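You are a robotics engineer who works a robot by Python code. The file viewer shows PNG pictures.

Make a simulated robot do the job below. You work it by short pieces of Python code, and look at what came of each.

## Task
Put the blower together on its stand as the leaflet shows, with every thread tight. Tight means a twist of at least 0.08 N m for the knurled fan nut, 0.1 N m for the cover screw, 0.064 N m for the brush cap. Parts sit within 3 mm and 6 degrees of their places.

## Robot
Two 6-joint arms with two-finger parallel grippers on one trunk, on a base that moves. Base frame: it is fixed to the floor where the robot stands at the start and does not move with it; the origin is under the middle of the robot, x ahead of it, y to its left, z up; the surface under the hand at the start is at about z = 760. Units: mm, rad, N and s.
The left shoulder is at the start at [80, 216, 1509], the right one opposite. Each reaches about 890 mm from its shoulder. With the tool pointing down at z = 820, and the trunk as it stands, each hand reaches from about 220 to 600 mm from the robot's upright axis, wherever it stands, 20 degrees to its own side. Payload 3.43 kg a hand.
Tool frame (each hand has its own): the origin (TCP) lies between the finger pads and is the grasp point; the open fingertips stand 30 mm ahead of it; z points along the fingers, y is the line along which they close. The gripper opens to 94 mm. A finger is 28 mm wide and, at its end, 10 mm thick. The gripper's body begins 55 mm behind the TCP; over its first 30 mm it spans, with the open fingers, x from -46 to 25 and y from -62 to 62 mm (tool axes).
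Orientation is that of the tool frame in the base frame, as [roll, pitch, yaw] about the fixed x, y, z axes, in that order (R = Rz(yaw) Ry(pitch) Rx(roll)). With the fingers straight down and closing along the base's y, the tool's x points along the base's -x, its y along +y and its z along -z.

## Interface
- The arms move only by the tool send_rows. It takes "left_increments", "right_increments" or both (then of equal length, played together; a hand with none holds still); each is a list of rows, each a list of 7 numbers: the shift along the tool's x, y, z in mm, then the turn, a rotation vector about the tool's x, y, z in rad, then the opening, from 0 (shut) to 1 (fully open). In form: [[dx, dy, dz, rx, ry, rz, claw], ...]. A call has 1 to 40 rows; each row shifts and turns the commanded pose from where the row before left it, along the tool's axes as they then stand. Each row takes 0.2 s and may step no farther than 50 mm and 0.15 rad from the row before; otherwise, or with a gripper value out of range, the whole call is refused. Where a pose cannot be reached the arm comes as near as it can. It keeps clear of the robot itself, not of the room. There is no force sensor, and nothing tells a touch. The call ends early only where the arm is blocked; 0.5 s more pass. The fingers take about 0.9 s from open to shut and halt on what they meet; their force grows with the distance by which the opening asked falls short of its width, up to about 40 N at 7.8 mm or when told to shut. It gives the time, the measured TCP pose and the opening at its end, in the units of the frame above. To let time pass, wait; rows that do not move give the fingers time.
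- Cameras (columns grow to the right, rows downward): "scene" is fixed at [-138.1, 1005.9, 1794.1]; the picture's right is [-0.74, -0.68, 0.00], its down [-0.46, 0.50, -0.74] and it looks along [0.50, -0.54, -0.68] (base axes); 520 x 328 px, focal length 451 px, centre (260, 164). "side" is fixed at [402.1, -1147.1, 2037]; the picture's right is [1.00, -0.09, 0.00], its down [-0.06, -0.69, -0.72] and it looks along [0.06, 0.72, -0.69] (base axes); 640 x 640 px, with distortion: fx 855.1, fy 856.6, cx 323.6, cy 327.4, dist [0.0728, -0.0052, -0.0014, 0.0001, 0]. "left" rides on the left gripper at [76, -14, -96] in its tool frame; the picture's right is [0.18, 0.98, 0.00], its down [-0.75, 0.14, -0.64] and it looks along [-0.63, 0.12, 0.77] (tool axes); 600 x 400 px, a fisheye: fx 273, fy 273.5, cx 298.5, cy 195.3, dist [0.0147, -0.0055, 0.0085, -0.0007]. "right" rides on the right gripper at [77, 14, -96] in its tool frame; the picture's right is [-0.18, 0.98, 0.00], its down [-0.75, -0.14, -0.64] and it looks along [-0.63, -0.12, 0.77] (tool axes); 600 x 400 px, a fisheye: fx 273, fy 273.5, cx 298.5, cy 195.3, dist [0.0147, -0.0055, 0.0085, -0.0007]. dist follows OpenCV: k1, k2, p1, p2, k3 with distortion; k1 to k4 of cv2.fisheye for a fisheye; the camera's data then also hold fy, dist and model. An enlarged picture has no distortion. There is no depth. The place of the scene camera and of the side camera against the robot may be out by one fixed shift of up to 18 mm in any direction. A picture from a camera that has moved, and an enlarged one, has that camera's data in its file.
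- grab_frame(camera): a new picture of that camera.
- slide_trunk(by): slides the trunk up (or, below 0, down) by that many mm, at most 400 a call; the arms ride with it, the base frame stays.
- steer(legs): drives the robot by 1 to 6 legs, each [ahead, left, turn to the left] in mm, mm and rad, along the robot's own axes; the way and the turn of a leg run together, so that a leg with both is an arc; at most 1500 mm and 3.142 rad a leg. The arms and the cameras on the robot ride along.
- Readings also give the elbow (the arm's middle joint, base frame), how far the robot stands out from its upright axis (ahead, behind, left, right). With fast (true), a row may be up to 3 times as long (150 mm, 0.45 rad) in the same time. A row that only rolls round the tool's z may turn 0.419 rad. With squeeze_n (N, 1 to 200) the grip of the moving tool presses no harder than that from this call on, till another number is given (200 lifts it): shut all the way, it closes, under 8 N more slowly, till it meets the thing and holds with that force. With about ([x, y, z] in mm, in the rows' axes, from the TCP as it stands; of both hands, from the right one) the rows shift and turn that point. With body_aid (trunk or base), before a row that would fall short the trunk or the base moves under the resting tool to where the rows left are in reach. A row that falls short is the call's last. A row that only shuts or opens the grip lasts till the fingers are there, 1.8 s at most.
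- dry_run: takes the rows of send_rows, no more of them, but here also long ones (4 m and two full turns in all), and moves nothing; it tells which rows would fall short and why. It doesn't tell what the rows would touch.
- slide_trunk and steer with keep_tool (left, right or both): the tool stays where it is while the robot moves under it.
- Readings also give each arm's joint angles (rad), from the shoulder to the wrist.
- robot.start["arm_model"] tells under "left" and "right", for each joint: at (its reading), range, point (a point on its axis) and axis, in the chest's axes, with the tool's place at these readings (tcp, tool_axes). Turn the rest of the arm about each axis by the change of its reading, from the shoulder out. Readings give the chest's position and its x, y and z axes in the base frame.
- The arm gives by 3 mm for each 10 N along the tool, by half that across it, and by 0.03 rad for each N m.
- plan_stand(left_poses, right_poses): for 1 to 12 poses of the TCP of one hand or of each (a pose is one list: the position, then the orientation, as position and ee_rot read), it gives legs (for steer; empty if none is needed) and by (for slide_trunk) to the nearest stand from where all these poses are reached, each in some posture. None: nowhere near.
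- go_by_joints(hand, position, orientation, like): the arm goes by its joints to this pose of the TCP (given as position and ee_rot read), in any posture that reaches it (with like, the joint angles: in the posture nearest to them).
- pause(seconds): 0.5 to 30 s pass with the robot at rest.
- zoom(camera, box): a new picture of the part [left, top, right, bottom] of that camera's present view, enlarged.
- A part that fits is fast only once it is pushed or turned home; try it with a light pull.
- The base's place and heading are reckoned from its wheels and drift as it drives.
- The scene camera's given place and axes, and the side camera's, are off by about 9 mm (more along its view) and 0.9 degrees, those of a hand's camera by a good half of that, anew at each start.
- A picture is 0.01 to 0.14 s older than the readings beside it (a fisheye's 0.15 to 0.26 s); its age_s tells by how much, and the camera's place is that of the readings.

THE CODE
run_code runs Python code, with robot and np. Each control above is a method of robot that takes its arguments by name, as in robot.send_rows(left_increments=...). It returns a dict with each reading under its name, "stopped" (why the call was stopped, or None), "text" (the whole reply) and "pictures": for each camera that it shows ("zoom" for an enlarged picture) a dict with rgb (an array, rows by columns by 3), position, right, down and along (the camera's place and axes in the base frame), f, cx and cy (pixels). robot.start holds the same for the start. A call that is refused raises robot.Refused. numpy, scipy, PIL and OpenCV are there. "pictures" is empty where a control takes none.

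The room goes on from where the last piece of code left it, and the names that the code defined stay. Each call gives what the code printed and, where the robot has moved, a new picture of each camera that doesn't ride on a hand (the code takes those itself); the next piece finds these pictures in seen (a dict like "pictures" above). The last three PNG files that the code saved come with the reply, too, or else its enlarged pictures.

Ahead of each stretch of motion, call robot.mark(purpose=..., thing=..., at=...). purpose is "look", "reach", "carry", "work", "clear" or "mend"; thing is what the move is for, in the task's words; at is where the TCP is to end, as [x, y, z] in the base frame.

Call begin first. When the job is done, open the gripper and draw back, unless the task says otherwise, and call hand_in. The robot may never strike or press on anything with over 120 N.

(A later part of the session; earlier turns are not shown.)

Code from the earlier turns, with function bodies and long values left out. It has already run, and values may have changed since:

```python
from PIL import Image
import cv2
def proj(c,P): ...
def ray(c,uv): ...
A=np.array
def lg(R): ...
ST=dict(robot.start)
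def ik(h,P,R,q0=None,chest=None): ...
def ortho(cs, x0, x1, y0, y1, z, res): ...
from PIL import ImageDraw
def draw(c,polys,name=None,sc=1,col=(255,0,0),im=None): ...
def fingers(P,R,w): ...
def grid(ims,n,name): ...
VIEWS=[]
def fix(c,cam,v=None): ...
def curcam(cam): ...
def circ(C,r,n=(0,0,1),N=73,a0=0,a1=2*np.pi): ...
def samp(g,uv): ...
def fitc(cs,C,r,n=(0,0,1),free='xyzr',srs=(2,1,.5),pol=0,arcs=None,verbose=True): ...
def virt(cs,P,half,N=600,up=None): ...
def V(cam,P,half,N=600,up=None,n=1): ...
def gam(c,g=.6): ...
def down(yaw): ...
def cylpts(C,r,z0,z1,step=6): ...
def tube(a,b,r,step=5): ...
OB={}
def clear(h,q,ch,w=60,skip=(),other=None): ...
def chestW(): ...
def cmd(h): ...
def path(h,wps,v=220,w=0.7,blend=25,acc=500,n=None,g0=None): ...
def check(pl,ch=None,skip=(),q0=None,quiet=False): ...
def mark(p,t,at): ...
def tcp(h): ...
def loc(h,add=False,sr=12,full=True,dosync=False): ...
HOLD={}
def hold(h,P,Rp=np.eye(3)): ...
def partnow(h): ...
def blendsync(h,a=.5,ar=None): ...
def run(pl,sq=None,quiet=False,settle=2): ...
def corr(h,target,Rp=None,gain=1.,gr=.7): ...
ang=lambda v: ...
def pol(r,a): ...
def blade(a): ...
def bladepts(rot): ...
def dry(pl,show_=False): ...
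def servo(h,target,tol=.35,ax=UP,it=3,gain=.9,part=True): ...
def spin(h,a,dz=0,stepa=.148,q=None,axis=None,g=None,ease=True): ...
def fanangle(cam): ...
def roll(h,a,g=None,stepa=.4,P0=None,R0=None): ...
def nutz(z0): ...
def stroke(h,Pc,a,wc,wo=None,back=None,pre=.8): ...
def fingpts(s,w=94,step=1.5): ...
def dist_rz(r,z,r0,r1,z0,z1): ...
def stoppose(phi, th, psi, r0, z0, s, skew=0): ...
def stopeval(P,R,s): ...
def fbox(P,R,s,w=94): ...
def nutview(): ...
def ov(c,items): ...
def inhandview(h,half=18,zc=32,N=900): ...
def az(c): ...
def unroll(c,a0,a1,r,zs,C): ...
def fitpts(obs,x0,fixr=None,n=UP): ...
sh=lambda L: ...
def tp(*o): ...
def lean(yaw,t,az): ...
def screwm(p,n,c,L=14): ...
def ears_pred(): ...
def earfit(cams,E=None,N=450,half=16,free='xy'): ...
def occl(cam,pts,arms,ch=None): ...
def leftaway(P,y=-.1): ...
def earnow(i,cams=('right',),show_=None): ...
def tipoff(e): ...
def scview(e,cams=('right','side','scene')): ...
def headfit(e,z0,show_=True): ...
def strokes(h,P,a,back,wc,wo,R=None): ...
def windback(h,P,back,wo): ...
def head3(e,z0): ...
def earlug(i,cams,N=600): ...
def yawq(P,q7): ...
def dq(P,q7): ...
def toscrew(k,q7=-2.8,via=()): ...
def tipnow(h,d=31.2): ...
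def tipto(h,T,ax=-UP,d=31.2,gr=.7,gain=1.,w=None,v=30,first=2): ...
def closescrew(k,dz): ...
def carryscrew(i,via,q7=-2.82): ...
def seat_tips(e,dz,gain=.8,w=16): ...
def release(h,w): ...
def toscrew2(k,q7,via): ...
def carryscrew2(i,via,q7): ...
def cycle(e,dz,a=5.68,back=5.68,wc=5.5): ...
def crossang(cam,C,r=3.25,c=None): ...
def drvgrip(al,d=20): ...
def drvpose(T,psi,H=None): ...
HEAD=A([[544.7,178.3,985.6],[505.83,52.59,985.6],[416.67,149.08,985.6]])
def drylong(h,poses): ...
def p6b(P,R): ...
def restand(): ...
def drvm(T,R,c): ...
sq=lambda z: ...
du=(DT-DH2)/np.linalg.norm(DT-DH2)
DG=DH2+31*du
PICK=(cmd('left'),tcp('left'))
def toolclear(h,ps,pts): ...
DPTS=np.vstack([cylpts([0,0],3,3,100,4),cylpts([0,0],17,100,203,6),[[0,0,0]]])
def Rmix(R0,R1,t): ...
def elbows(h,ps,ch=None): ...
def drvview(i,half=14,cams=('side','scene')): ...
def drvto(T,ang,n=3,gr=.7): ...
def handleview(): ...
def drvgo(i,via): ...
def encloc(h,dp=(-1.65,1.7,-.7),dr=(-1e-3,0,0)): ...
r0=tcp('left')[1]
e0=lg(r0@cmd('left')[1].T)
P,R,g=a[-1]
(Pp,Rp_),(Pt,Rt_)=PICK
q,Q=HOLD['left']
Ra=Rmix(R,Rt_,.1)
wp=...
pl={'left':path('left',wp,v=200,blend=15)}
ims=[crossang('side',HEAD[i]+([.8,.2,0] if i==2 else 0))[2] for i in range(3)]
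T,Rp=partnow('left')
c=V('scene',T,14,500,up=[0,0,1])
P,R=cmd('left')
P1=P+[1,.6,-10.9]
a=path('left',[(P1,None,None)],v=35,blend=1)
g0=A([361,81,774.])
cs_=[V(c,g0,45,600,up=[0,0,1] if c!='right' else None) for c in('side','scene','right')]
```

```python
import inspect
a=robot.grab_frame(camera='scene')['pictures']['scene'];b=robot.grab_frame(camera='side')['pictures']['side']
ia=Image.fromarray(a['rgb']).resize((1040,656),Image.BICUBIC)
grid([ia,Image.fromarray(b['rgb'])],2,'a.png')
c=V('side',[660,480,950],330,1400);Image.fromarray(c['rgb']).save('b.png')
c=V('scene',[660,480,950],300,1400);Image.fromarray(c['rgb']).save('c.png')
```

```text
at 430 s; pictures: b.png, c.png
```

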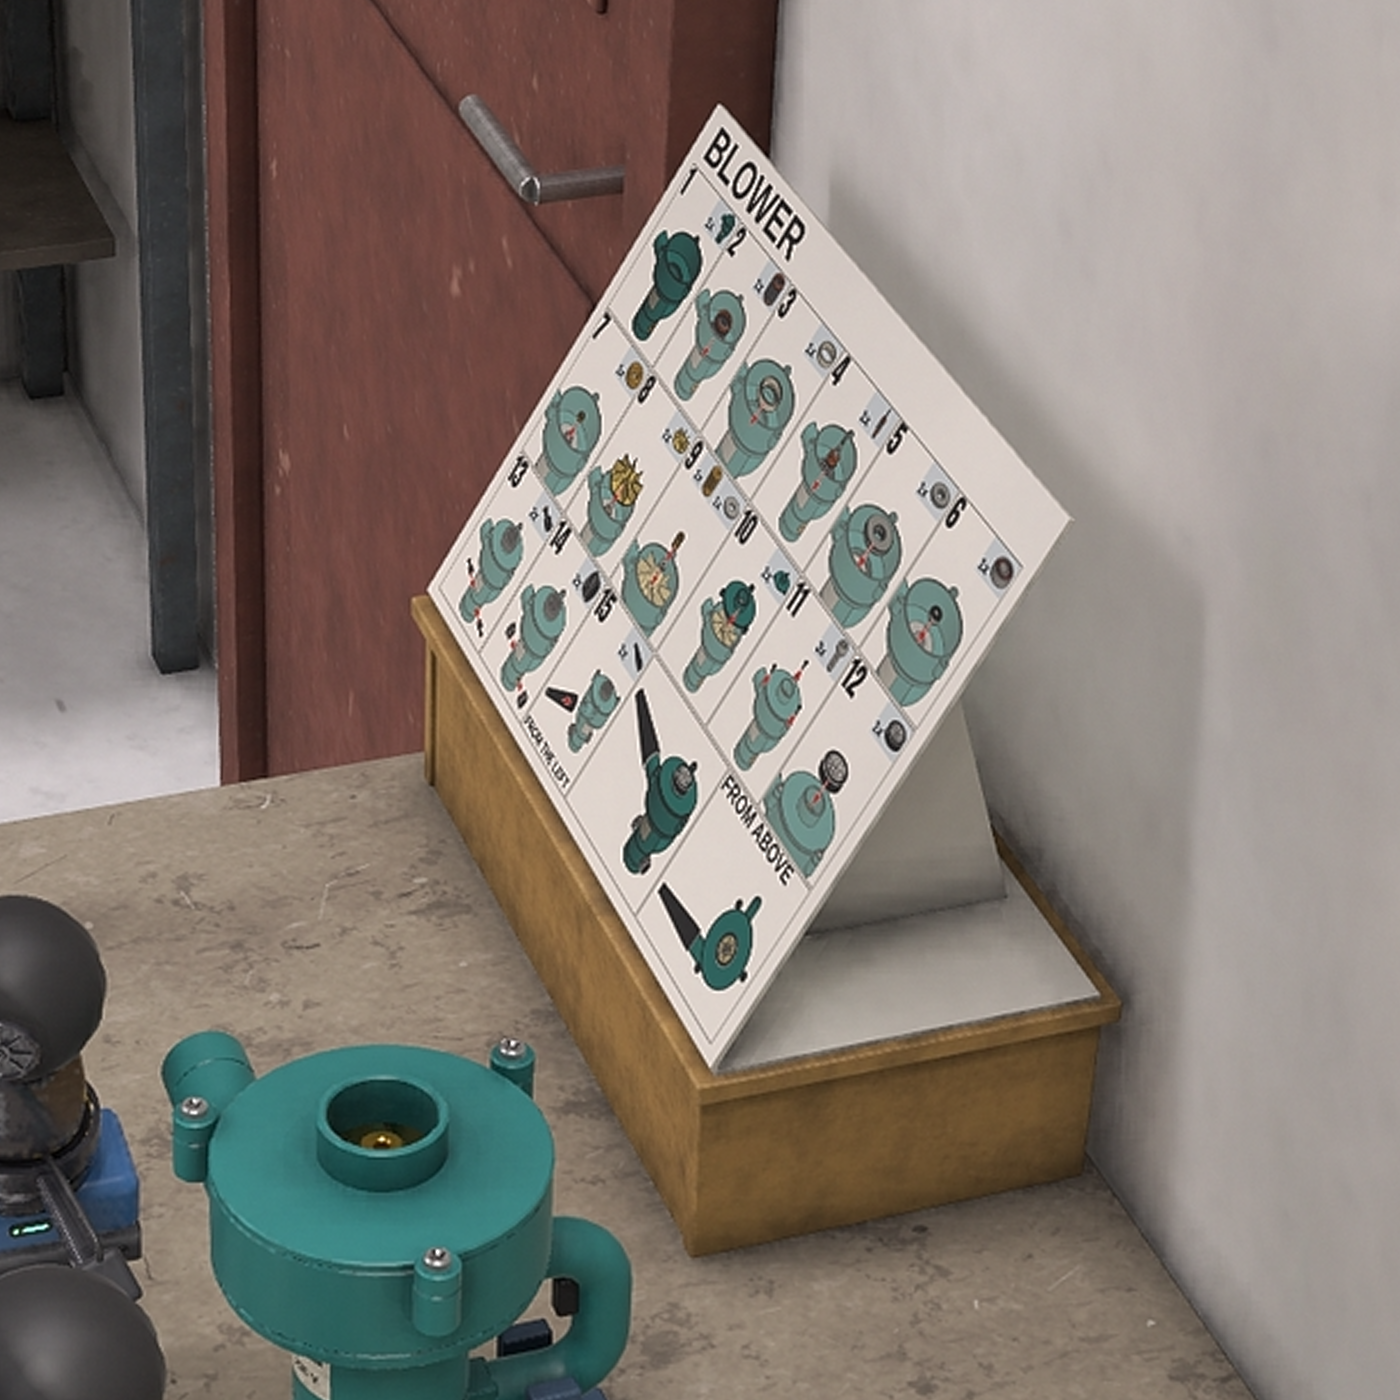

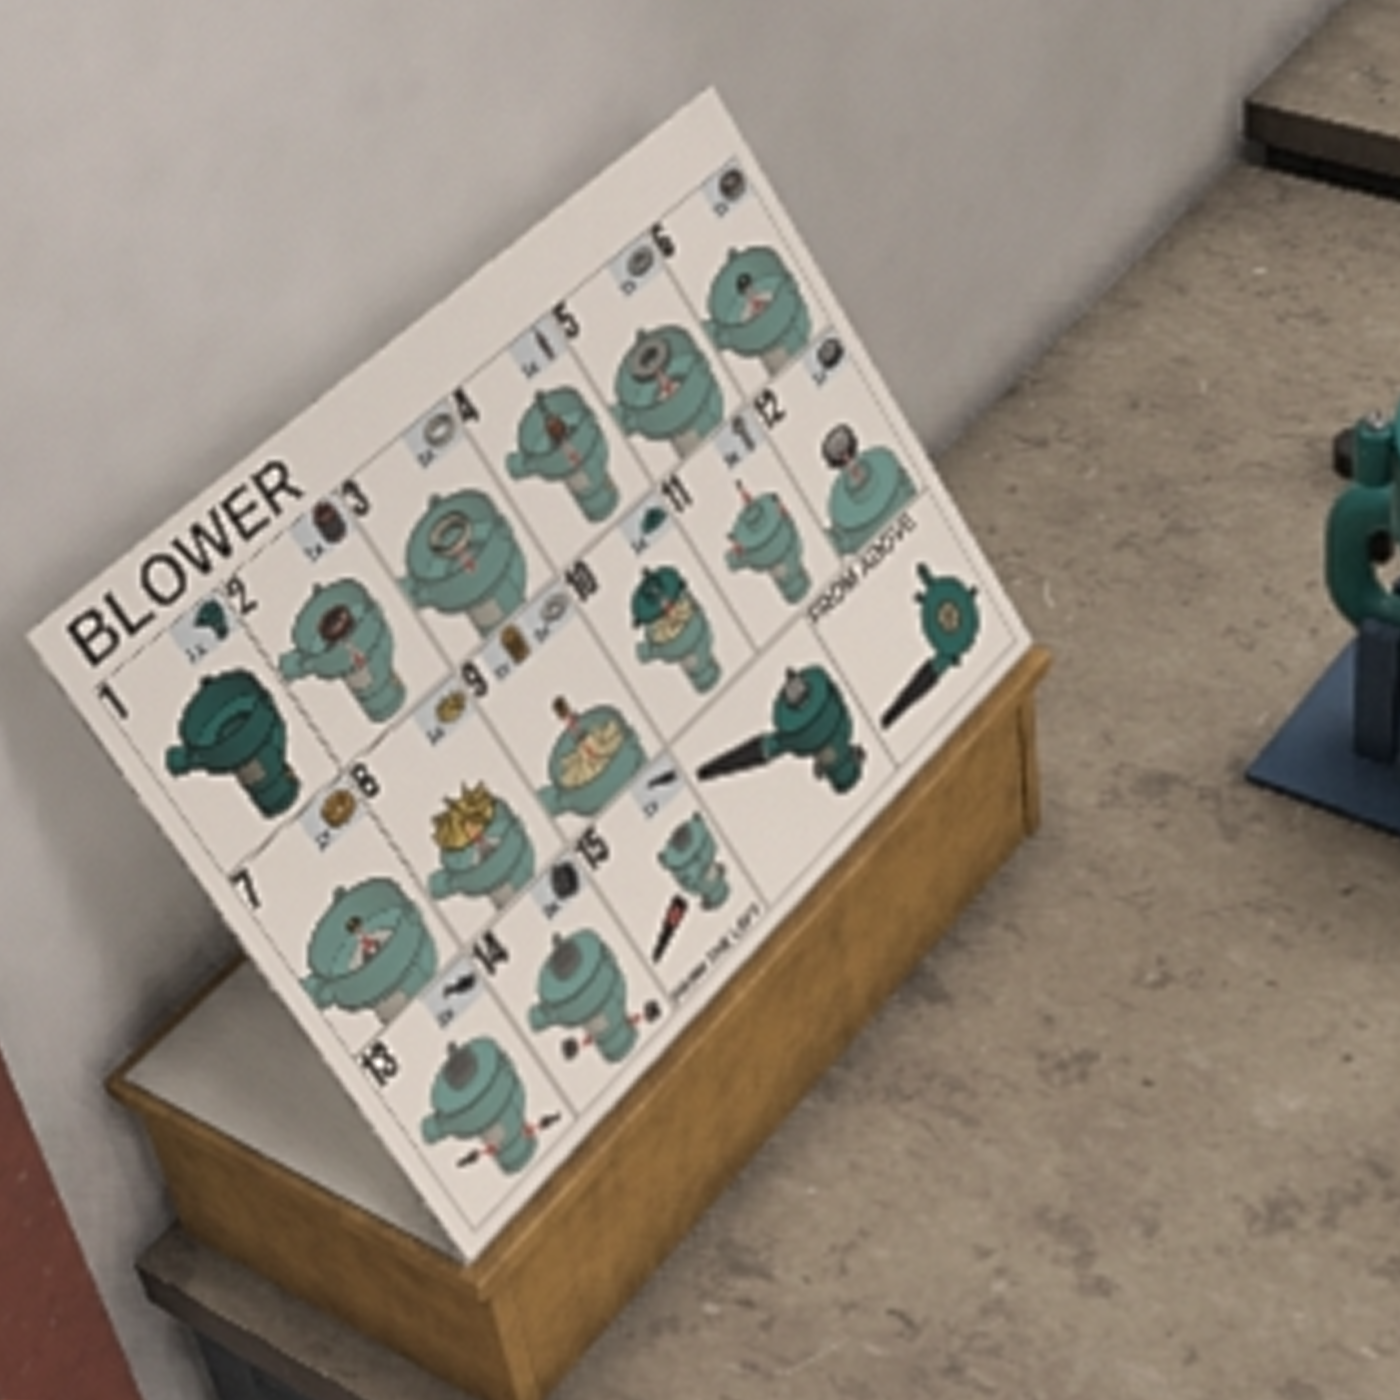

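View /workdir/runs/start0/a.png

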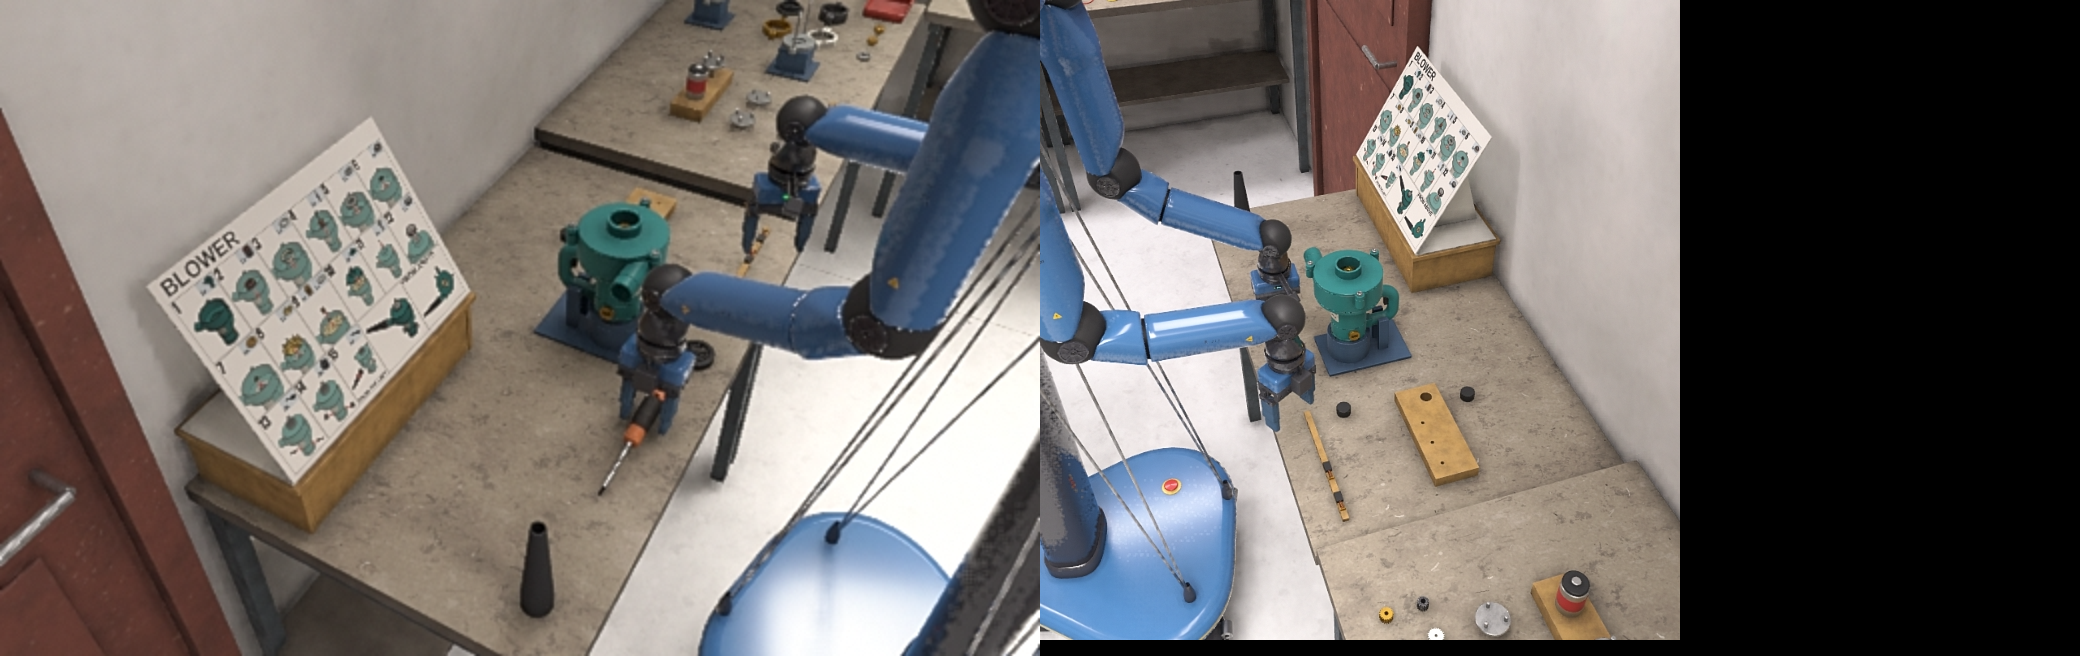

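```python
loc('left');loc('right')
l=robot.grab_frame(camera='left')['pictures']['left'];r=robot.grab_frame(camera='right')['pictures']['right']
ims=[l,r,V('left',[361,81,770],60,600),V('right',[361,81,770],60,600),V('scene',[361,81,770],60,600),V('side',[440,-220,775],70,600)]
grid([gam(i,.7) for i in ims],3,'a.png')
```

```text
loc left (89, 0.11, array([0.03, 0.04, 0.05])) d [-1.24 -1.36 -0.78] [-0.8  0.7 -0.1] tcp [340.71 239.83 793.02] -cmd [-0.07 -1.06  3.23] [ 1.6 -2.5  1.2]
loc right (183, 0.2, array([0.03, 0.04, 0.05])) d [-1.01  0.21 -0.77] [-1.7  0.9  1.1] tcp [ 367.47 -124.53  890.9 ] -cmd [ 0.87  0.07 -0.59] [-0.3  1.1  0. ]
at 430 s; pictures: a.png
```

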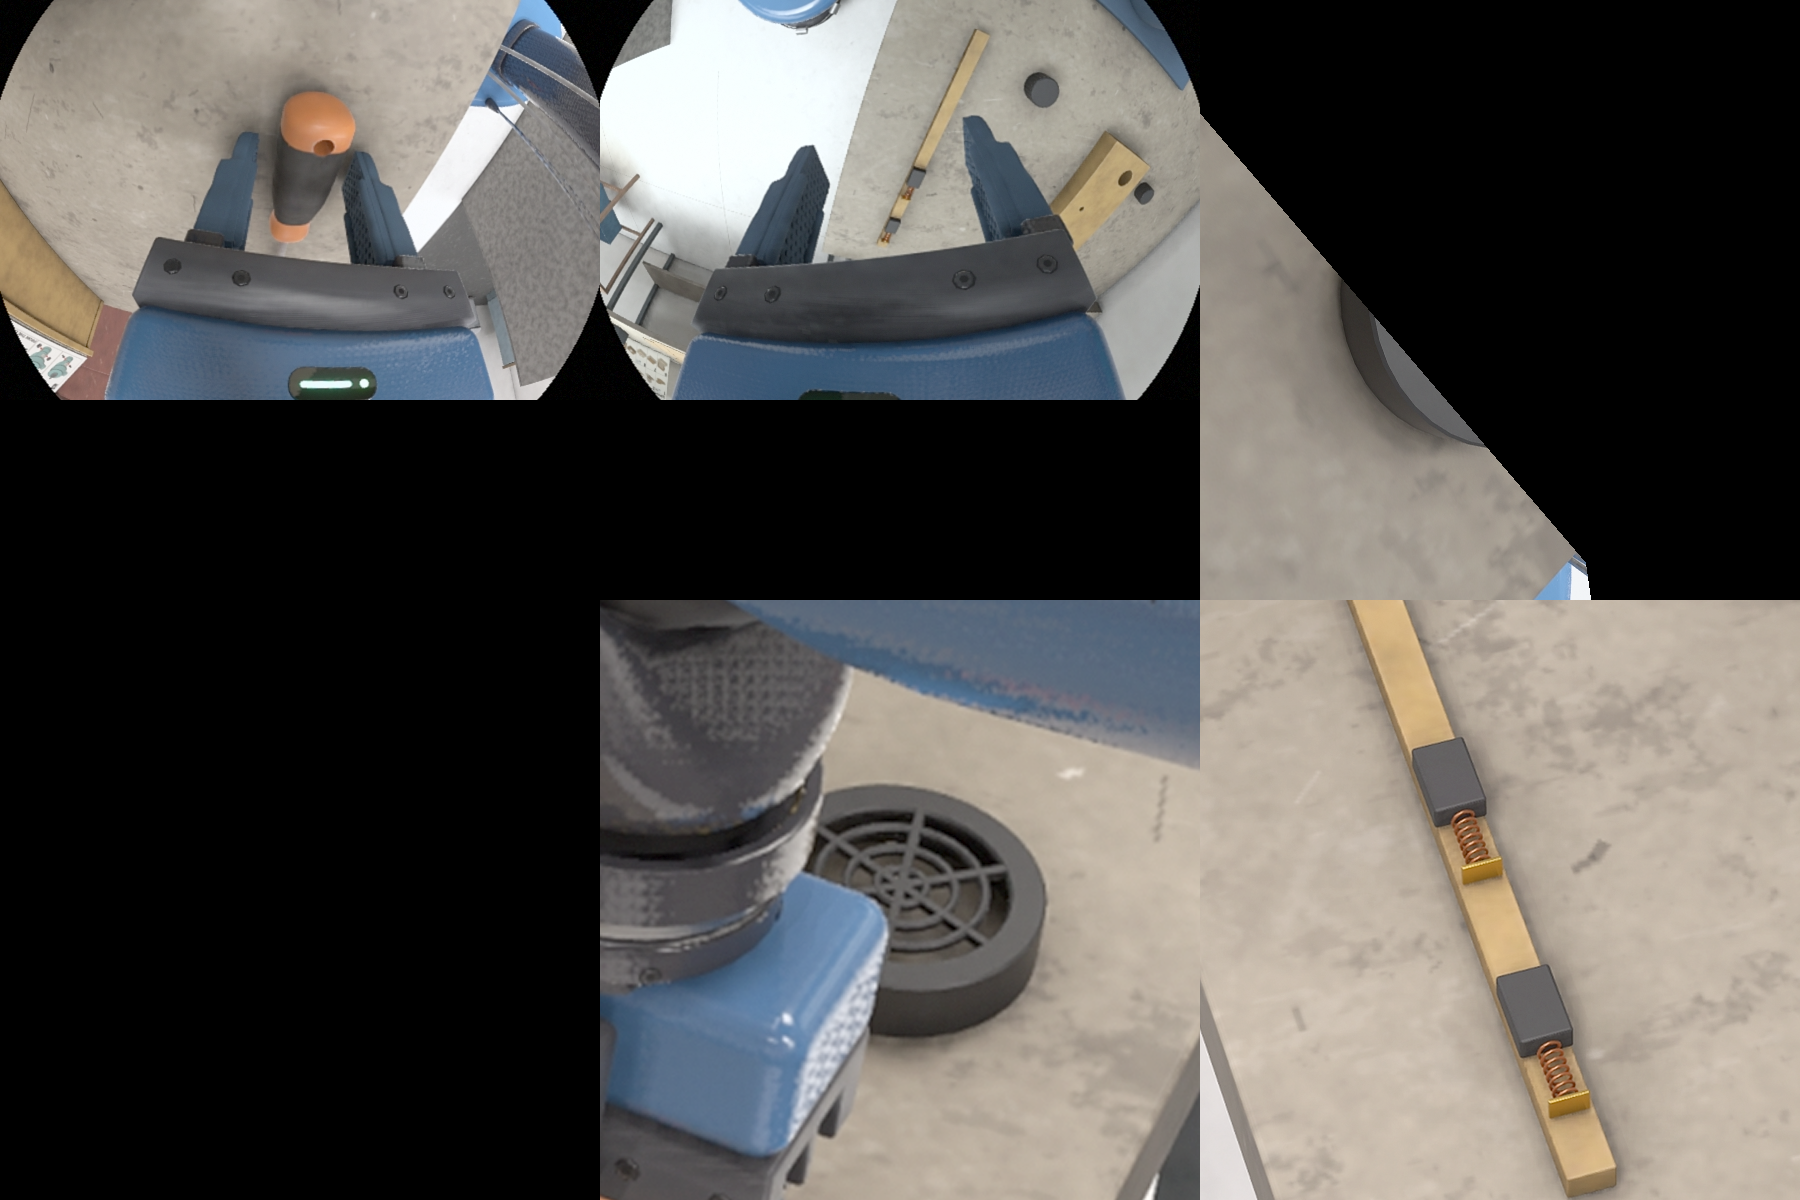

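```python
print([(i,v['cam'],v.get('name'),len(v['tiles'])) for i,v in enumerate(VIEWS)])
print({k:ST[k] for k in ST if 'stand' in k or 'robot' in k or 'trunk' in k or 'chest' in k})
def VV(i,P,half,N=600,up=None):
    v=VIEWS[i];return virt([fix(t,v['cam'],v) for t in v['tiles']],P,half,N,up)
G0=A([361,81,770.])
ims=[]
for i,v in enumerate(VIEWS):
    c=VV(i,G0,45,300)
    if (c['rgb'].max(2)>0).mean()>.7:
        im=Image.fromarray(gam(c,.6)['rgb']);ImageDraw.Draw(im).text((4,4),str(i),fill=(255,0,0));ims.append(im)
grid(ims[:24],6,'a.png')
```

```text
[(0, 'side', None, 1), (1, 'scene', None, 1), (2, 'left', None, 8), (3, 'right', None, 8), (4, 'left', '3.5', 5), (5, 'right', '3.5', 5), (6, 'left', '8.7', 5), (7, 'right', '8.7', 5), (8, 'left', '10.3', 4), (9, 'right', '10.3', 4), (10, 'left', '11.5', 4), (11, 'right', '11.5', 4), (12, 'right', '18.0', 4), (13, 'right', '20.3', 4), (14, 'side', '2', 1), (15, 'left', '26.3', 4), (16, 'right', '26.3', 4), (17, 'right', '33.6', 4), (18, 'left', '36.7', 4), (19, 'right', '36.7', 4), (20, 'right', '40.4', 4), (21, 'right', '44.3', 4), (22, 'left', '62.7', 4), (23, 'right', '62.7', 4), (24, 'left', '82.2', 4), (25, 'left', '90.3', 4), (26, 'right', '90.3', 4), (27, 'left', '108.3', 4), (28, 'left', '119.8', 4)]
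{'trunk travel left (down, up)': [-839.0, 1.0], 'robot x, y, heading': [-37.5, 27.2, 0.003], 'stands out': [456.0, 378.0, 333.0, 336.0], 'chest position': [-37.5, 26.6, 1508.2], 'chest axes': [[1.0, 0.0055, -0.0001], [-0.0055, 1.0, 0.0], [0.0001, 0.0, 1.0]]}
at 430 s; pictures: a.png
```

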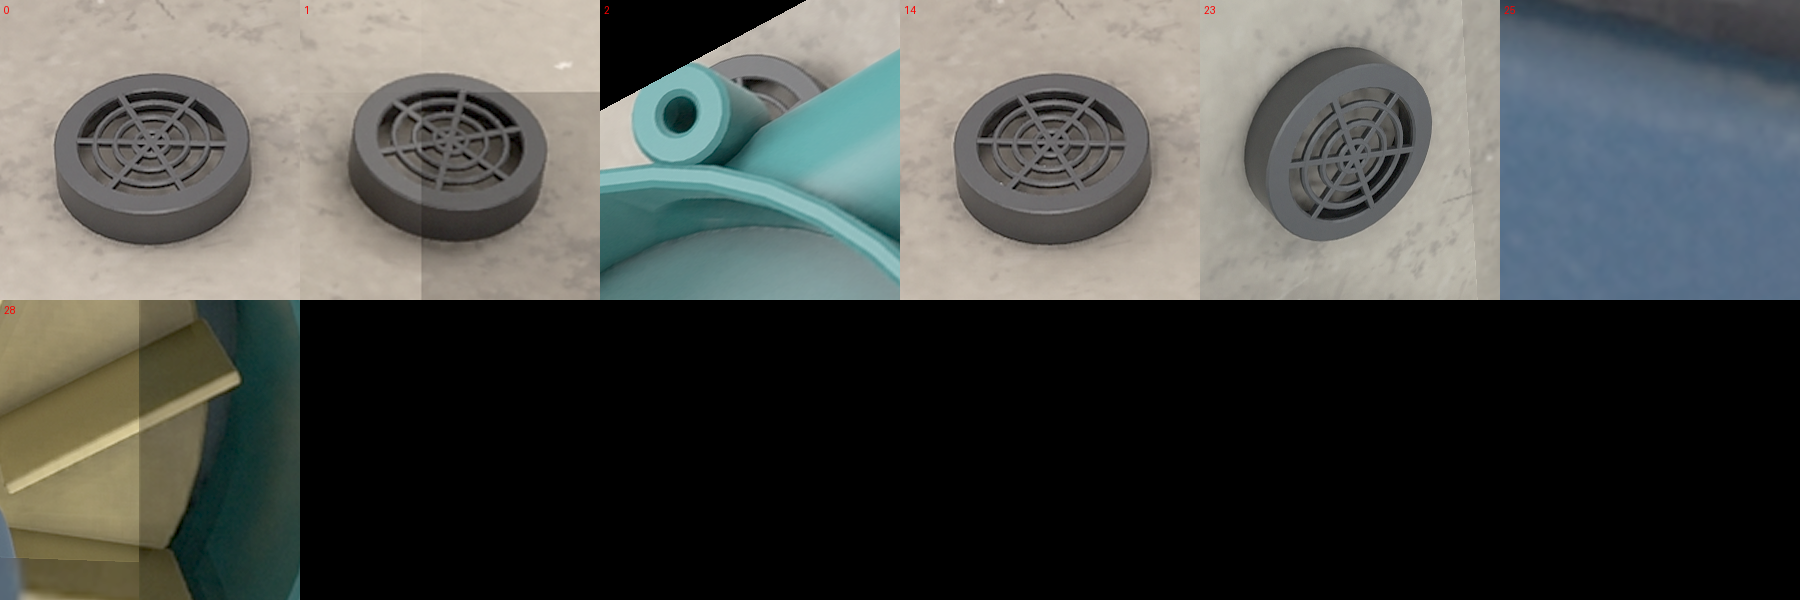

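```python
cs=[VV(i,G0,45,600) for i in(14,1,23)]
C,r,_=fitc(cs,[361.5,81,772],22,srs=(2.5,1.5,.7))
C2,r2,_=fitc(cs,C,29,srs=(1.5,1,.5))
GR=C2.copy();GRr=r2
ims=[draw(gam(c,.6),[circ(C,r),circ(C2,r2),circ([C2[0],C2[1],759],r2)]) for c in cs]
# leaflet zooms
cl=curcam('side');cv=V('side',[660,480,950],330,1400)
def lz(uv,half,N=600):
    P=cv['position']+ray(cv,uv)*1850;return V('side',P,half,N)
ims+= [lz((727,945),30),lz((830,775),35),lz((485,590),45)]
grid(ims,3,'a.png')
```

```text
C [361.51  80.66 773.25] r 22.01 tilt  res 0.138 inl 218 / 363
C [361.66  80.74 773.24] r 29.42 tilt  res 0.04 inl 323 / 363
at 430 s; pictures: a.png
```

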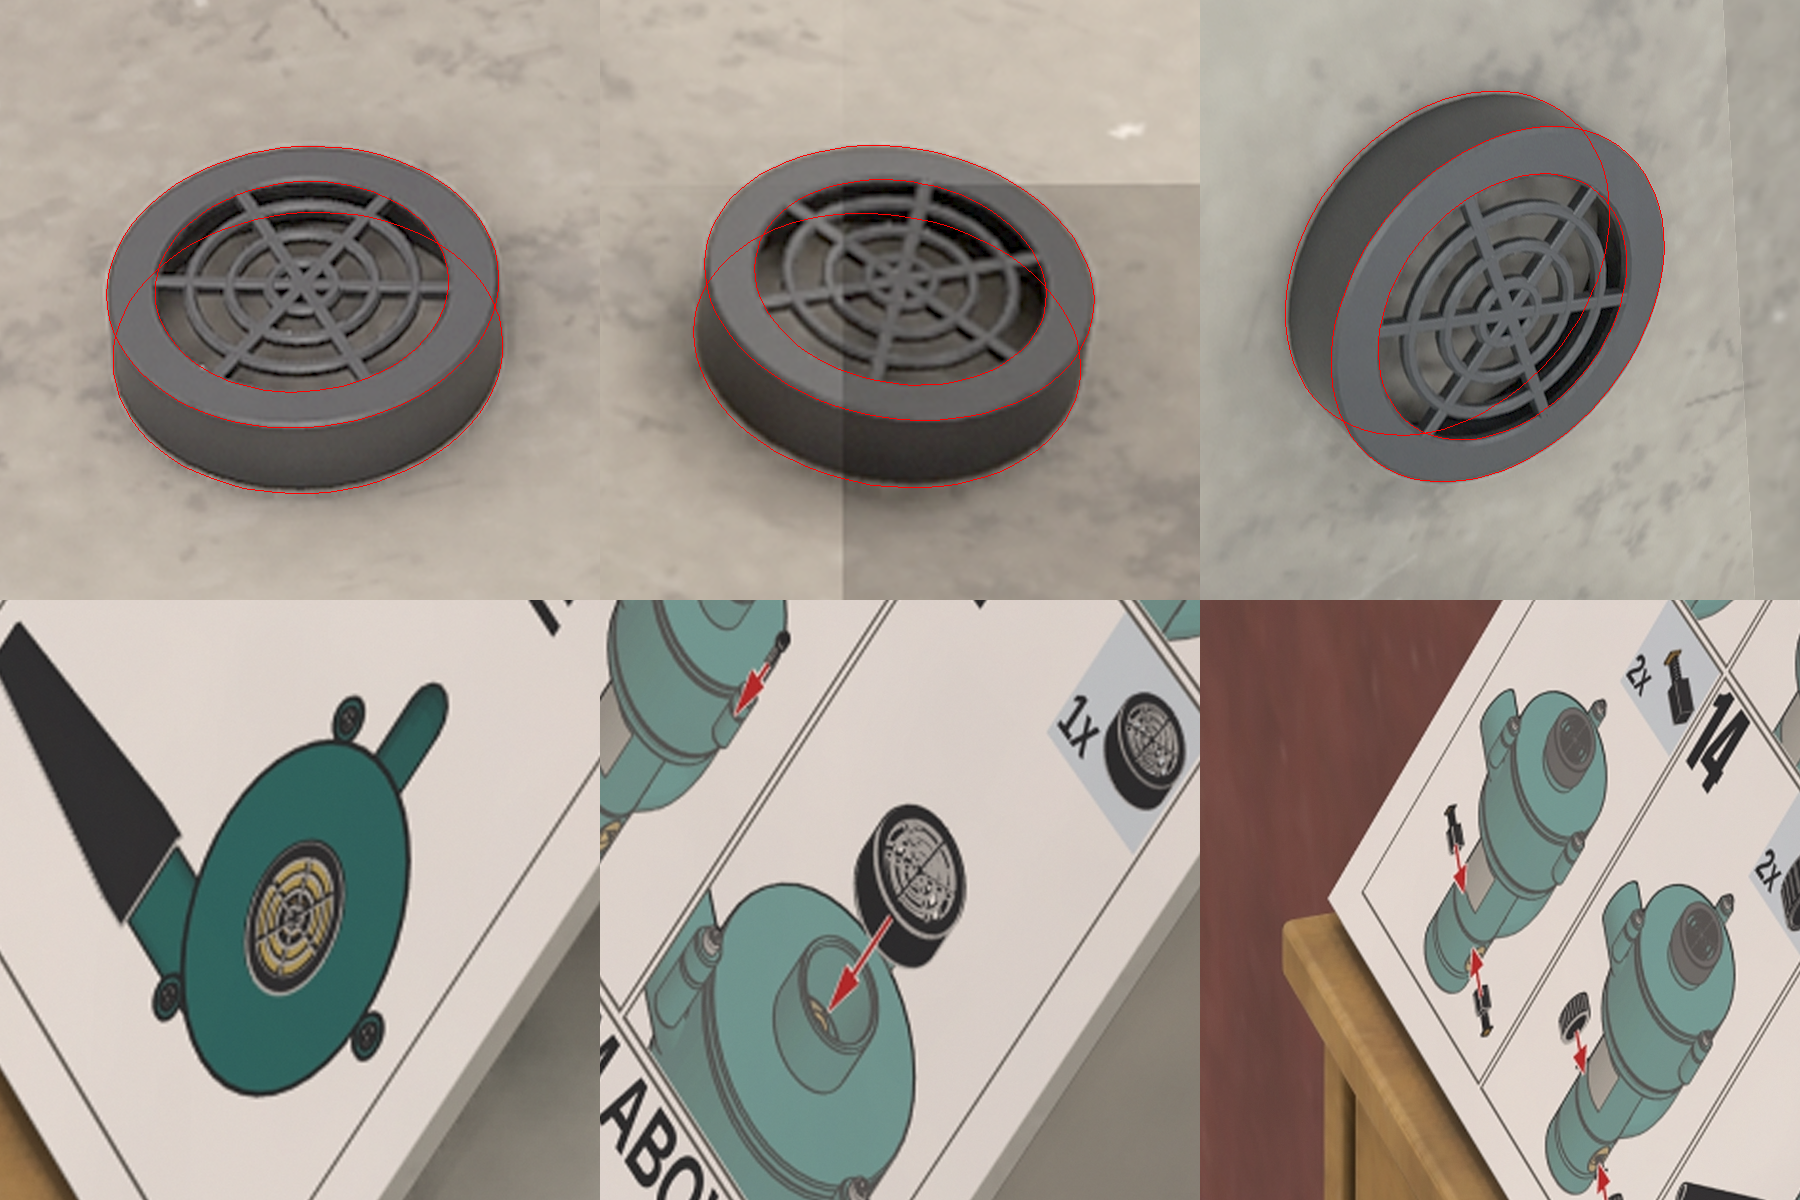

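```python
def spokeang(c,C,rs=(8.5,9.5,14,15,19.5,20.5)):
    g=c['rgb'].astype(np.float32).mean(2);a=np.radians(np.arange(0,360,1.));o=0
    for r in rs: o=o+samp(g,proj(c,C+np.c_[r*np.cos(a),r*np.sin(a),0*a])[None])[0]
    return o.reshape(6,60).mean(0)
o=ortho([cs[0]],GR[0]-35,GR[0]+35,GR[1]-35,GR[1]+35,GR[2],70/600)
c=lz((727,945),22,800)
im=Image.fromarray(c['rgb'])
# affine from the three screw heads in the leaflet
k=30/22*800/600;f_=lambda u,v:((u-300)*k+400,(v-300)*k+400)
src=np.float32([f_(349,119),f_(368,436),f_(168,398)])
dst=np.float32([(300-(h[1]-126.9)*3.5,300-(h[0]-489.5)*3.5) for h in HEAD])
M=cv2.getAffineTransform(src,dst);w_=cv2.warpAffine(c['rgb'],M,(600,600),flags=cv2.INTER_CUBIC)
w2=Image.fromarray(w_).crop((150,150,450,450)).resize((600,600),Image.BICUBIC)
grid([Image.fromarray(gam({'rgb':o},.6)['rgb']),w_,w2],3,'a.png');print(HEAD)
```

```text
[[545.07  178.634 985.6  ]
 [506.51   52.916 985.6  ]
 [416.132 148.912 985.6  ]]
at 430 s; pictures: a.png
```

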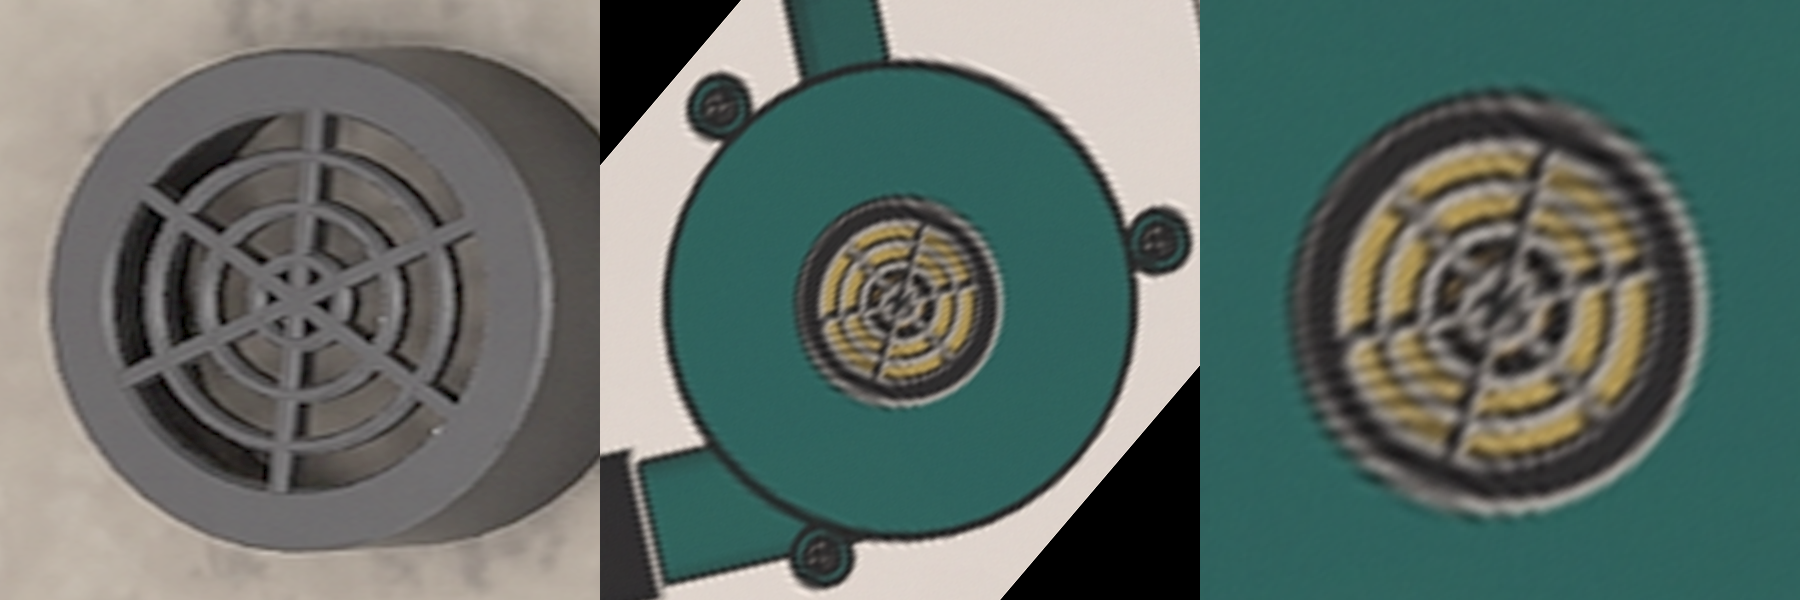

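```python
print(list(OB))
OB['driver']=np.vstack([tube([347,199,775],[325,300,775],16,4),tube([325,300,770],[304,397,763],4,4)])
OB['grille']=cylpts(GR,29.5,759,773.3,3)
D=np.radians
P0,R0=cmd('left');print(P0,np.degrees(lg(R0@down(0).T)))
wl=[(P0+[-1,0,44],None,None),([322,175,846],down(D(70)),64),([345,105,842],down(D(32)),76),([GR[0],GR[1],822],down(D(25)),76)]
pl={'left':path('left',wl,v=170,blend=18)}
check(pl);print(elbows('left',pl['left']));print(dry(pl)['text'][:300])
for P,R,g in pl['left']:
    q,_=ik('left',P,R);c=clear('left',q,chestW(),g);print(P.round(0),round(g),{k:round(v) for k,v in c.items() if v<40})
```

```text
['housing', 'leaflet', 'nozzle', 'block', 'wall']
[340.781 240.892 789.785] [  6.114  -4.897 102.569]
left rows 13 ikerr (0.0, 12) margin (0.62, 5) dq 0.13 q [-0.48  0.07  0.    1.22  0.   -1.29  0.91] {'housing': (3, 8), 'driver': (7, 0), 'grille': (20, 12), 'table': (9, 0), 'other': (57, 12)}
[(96, 214, -363), (83, 215, -364), (75, 216, -364), (69, 217, -363), (65, 218, -363), (62, 219, -363), (66, 219, -363), (75, 216, -364), (84, 213, -364), (94, 209, -363), (105, 203, -362), (126, 192, -360), (134, 187, -358)]
every row is in reach
[341. 241. 800.] 52 {'housing': 14, 'driver': 6, 'table': 9}
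[340. 240. 826.] 52 {'housing': 5, 'driver': 14, 'table': 36}
[336. 228. 836.] 54 {'housing': 14, 'driver': 22}
[332. 212. 839.] 57 {'housing': 19, 'driver': 20}
[328. 196. 842.] 60 {'housing': 17, 'driver': 23}
[324. 180. 845.] 63 {'housing': 13, 'driver': 30}
[325. 165. 845.] 66 {'housing': 14}
[330. 151. 845.] 68 {'housing': 13}
[335. 136. 844.] 71 {'housing': 2}
[340. 121. 843.] 73 {'housing': 7, 'grille': 40}
[346. 106. 840.] 76 {'housing': 13, 'grille': 37}
[357.  87. 828.] 76 {'housing': 15, 'grille': 24, 'table': 39}
[362.  81. 822.] 76 {'housing': 15, 'grille': 20, 'table': 33}
at 430 s; pictures: scene, side
```

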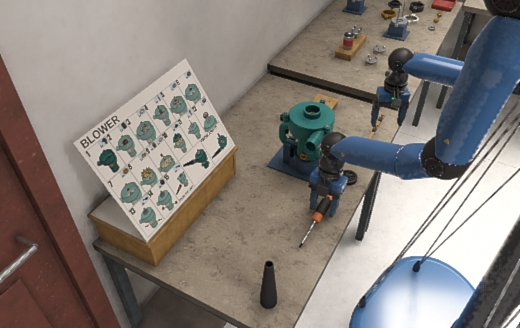

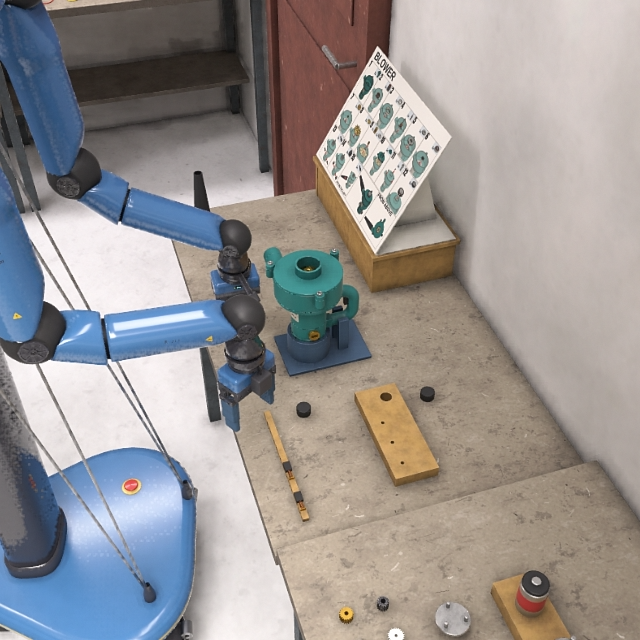

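```python
wl=[(P0+[-7,-2,42],None,None),([305,185,842],down(D(72)),62),([322,112,838],down(D(36)),76),([GR[0],GR[1],822],down(D(25)),76)]
pl={'left':path('left',wl,v=170,blend=18)}
check(pl);print(elbows('left',pl['left']));print(dry(pl)['text'][:300])
for P,R,g in pl['left']:
    q,_=ik('left',P,R);c=clear('left',q,chestW(),g);print(P.round(0),round(g),{k:round(v) for k,v in c.items() if v<40})
```

```text
left rows 13 ikerr (0.0, 12) margin (0.63, 5) dq 0.13 q [-0.48  0.07  0.    1.22  0.   -1.29  0.91] {'housing': (11, 1), 'driver': (8, 0), 'grille': (20, 12), 'table': (9, 0), 'other': (57, 12)}
[(95, 214, -363), (79, 215, -364), (67, 217, -363), (58, 219, -363), (51, 221, -362), (46, 223, -362), (51, 223, -363), (60, 222, -363), (69, 219, -363), (78, 216, -364), (97, 206, -363), (125, 192, -360), (134, 187, -358)]
every row is in reach
[339. 240. 800.] 52 {'housing': 15, 'driver': 7, 'table': 9}
[334. 238. 825.] 52 {'housing': 10, 'driver': 15, 'table': 35}
[327. 227. 834.] 54 {'housing': 22, 'driver': 15}
[320. 213. 837.] 57 {'housing': 29, 'driver': 15}
[313. 199. 839.] 59 {'housing': 31, 'driver': 18}
[307. 186. 841.] 62 {'housing': 29, 'driver': 22}
[309. 170. 841.] 65 {'housing': 29, 'driver': 36}
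[312. 154. 840.] 68 {'housing': 29, 'grille': 39}
[316. 137. 839.] 71 {'housing': 19, 'grille': 36}
[320. 121. 839.] 74 {'housing': 27, 'grille': 35}
[333. 104. 834.] 76 {'housing': 25, 'grille': 30}
[354.  87. 825.] 76 {'housing': 18, 'grille': 22, 'table': 36}
[362.  81. 822.] 76 {'housing': 15, 'grille': 20, 'table': 33}
at 430 s; pictures: scene, side
```

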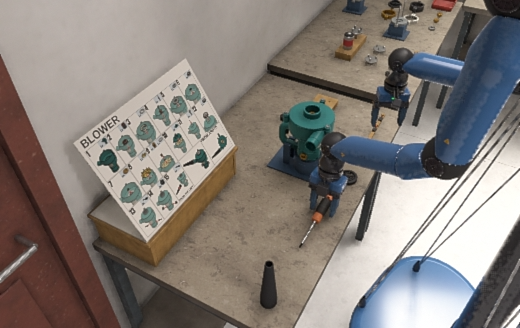

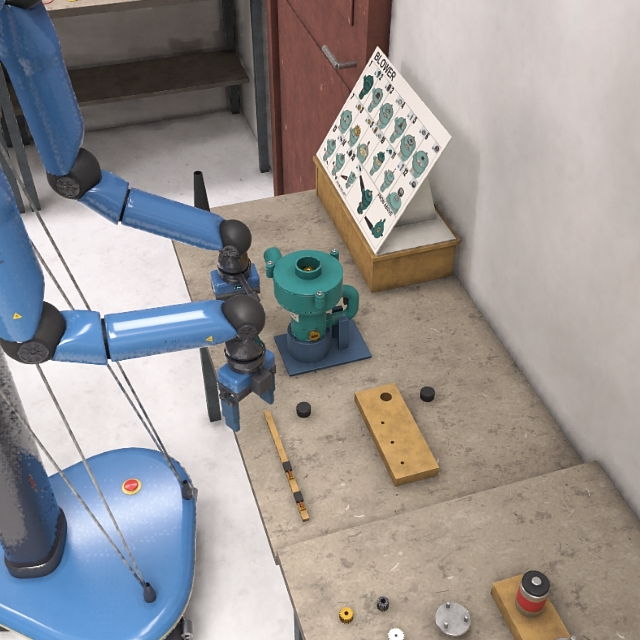

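```python
wl=[(P0+[-7,-2,42],None,None),([305,185,842],down(D(72)),62),([322,112,838],down(D(36)),78),([GR[0],GR[1],824],down(D(25)),78),([GR[0],GR[1],800],None,None)]
pl={'left':path('left',wl,v=170,blend=14)}
check(pl)
mark('reach','grille',[GR[0],GR[1],793])
run(pl,settle=3)
loc('left')
c=V('left',GR,50,800);C,r,_=fitc(c,GR,GRr,free='xy',srs=(2,1,.5))
P,R=tcp('left')
grid([draw(gam(c),[circ(GR,GRr)]+fingers(P,R,ST['left_grip_width'])),V('scene',[330,290,775],130,800)],2,'a.png')
```

```text
left rows 14 ikerr (0.0, 13) margin (0.63, 5) dq 0.13 q [-0.48  0.1   0.    1.11  0.   -1.21  0.91] {'housing': (10, 1), 'driver': (8, 0), 'grille': (9, 13), 'table': (8, 0), 'other': (59, 12)}
left t 433.9 pos [363.9  79.  801.3] err [ 2.2 -1.7  1.3] [ 9. -4. -0.] w 78.1 q [-0.48  0.1   0.    1.12 -0.01 -1.22  0.91] chest z 1508.2
loc left (156, 0.21, array([0.02, 0.02, 0.02])) d [-2.49 -0.85  0.85] [ 0.1  0.9 -1.5] tcp [361.81  79.83 802.62] -cmd [ 0.16 -0.91  2.62] [ 4.5 -1.7 -0.7]
C [361.64  80.8  773.24] r 29.42 tilt  res 0.038 inl 114 / 121
at 434 s; pictures: scene, side, a.png
```

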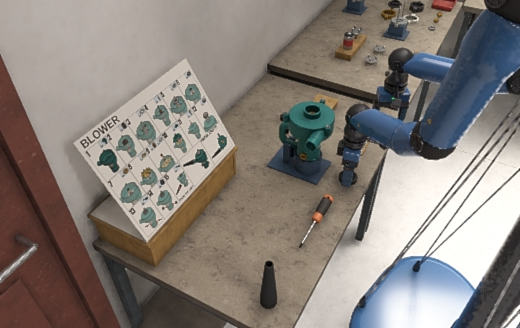

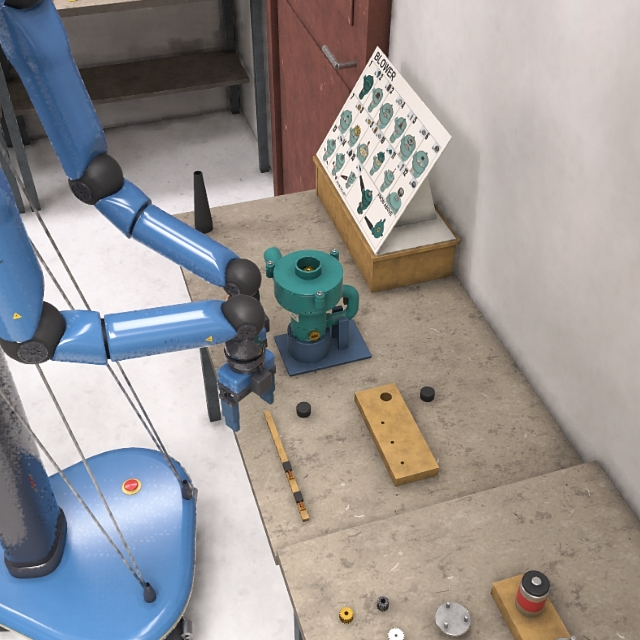

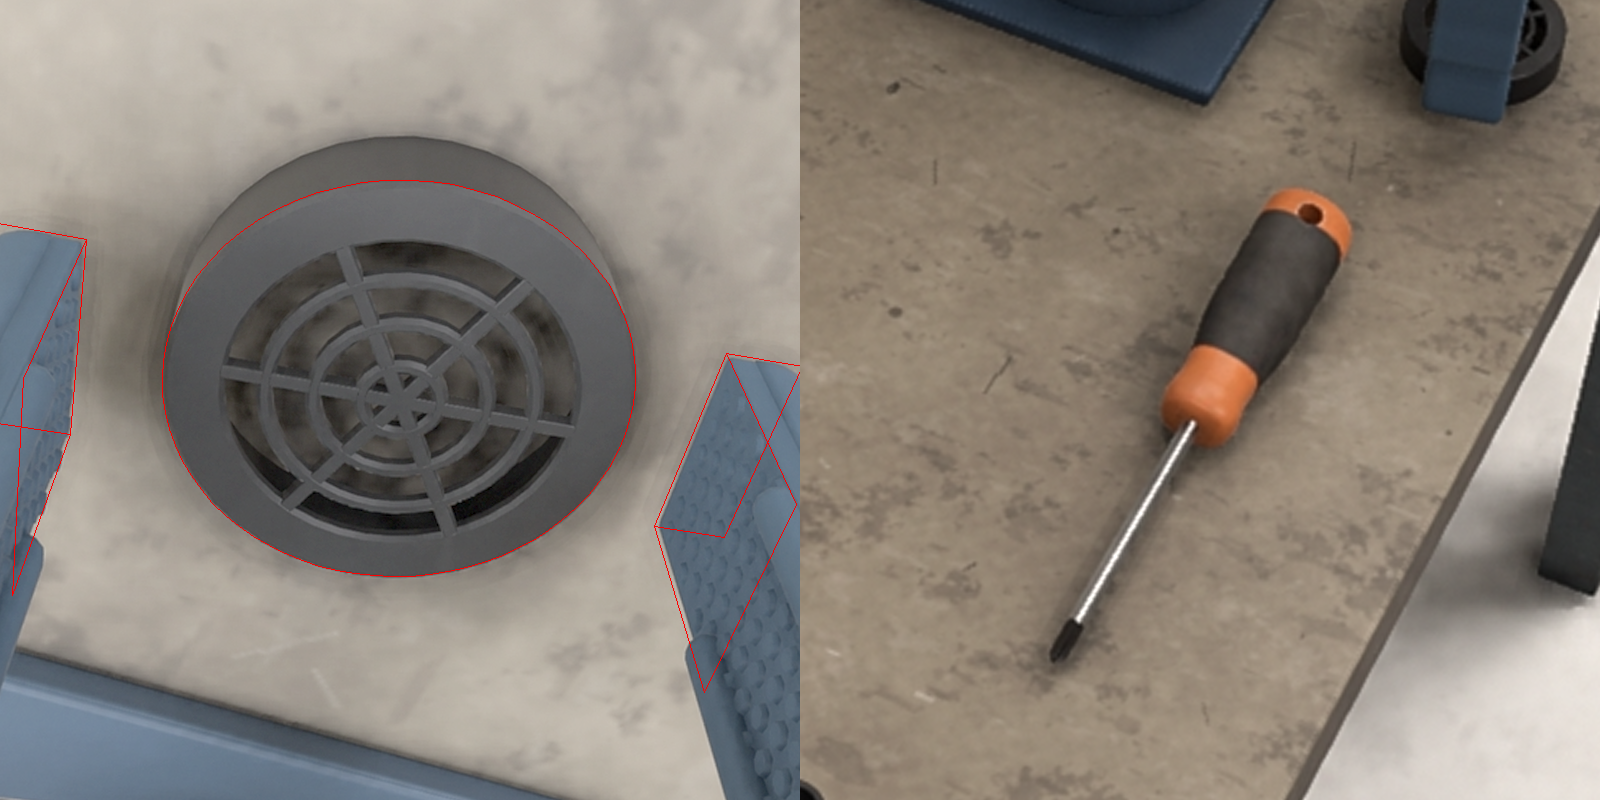

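```python
ps=tipto('left',A([GR[0],GR[1],761.3]),d=31.5,w=70,gain=.8)
P,R,_=ps[-1];ps+=[(P,R,60),(P,R,51),(P,R,51)]
run({'left':ps},sq=200,settle=3)
loc('left')
c=V('left',GR,50,800);C,r,n_=fitc(c,GR,GRr,free='xyz',srs=(2,1,.5))
C,r,n_=fitc(c,GR,GRr,free='xy',srs=(2,1,.5))
hold('left',C);GH0=HOLD['left']
P,R=tcp('left')
draw(gam(c),[circ(C,GRr)]+fingers(P,R,ST['left_grip_width']),'a.png')
```

```text
left t 436.0 pos [363.   79.7 790.5] err [ 1.5 -1.7  0.3] [ 3.  1. -0.] w 57.3 q [-0.47  0.12  0.    1.06  0.   -1.18  0.91] chest z 1508.2
loc left (155, 0.19, array([0.02, 0.02, 0.02])) d [-1.78 -0.52  0.23] [-0.6  0.1  0.7] tcp [361.86  79.82 792.43] -cmd [ 0.34 -1.62  2.25] [ 1.5  2.8 -0.3]
C [362.32  80.15 773.16] r 29.42 tilt  res 0.035 inl 100 / 121
C [362.28  80.12 773.24] r 29.42 tilt  res 0.038 inl 98 / 121
hold left [-0.59  0.08 19.19] [ 0.004  0.    -1.   ]
at 436 s; pictures: scene, side, a.png
```

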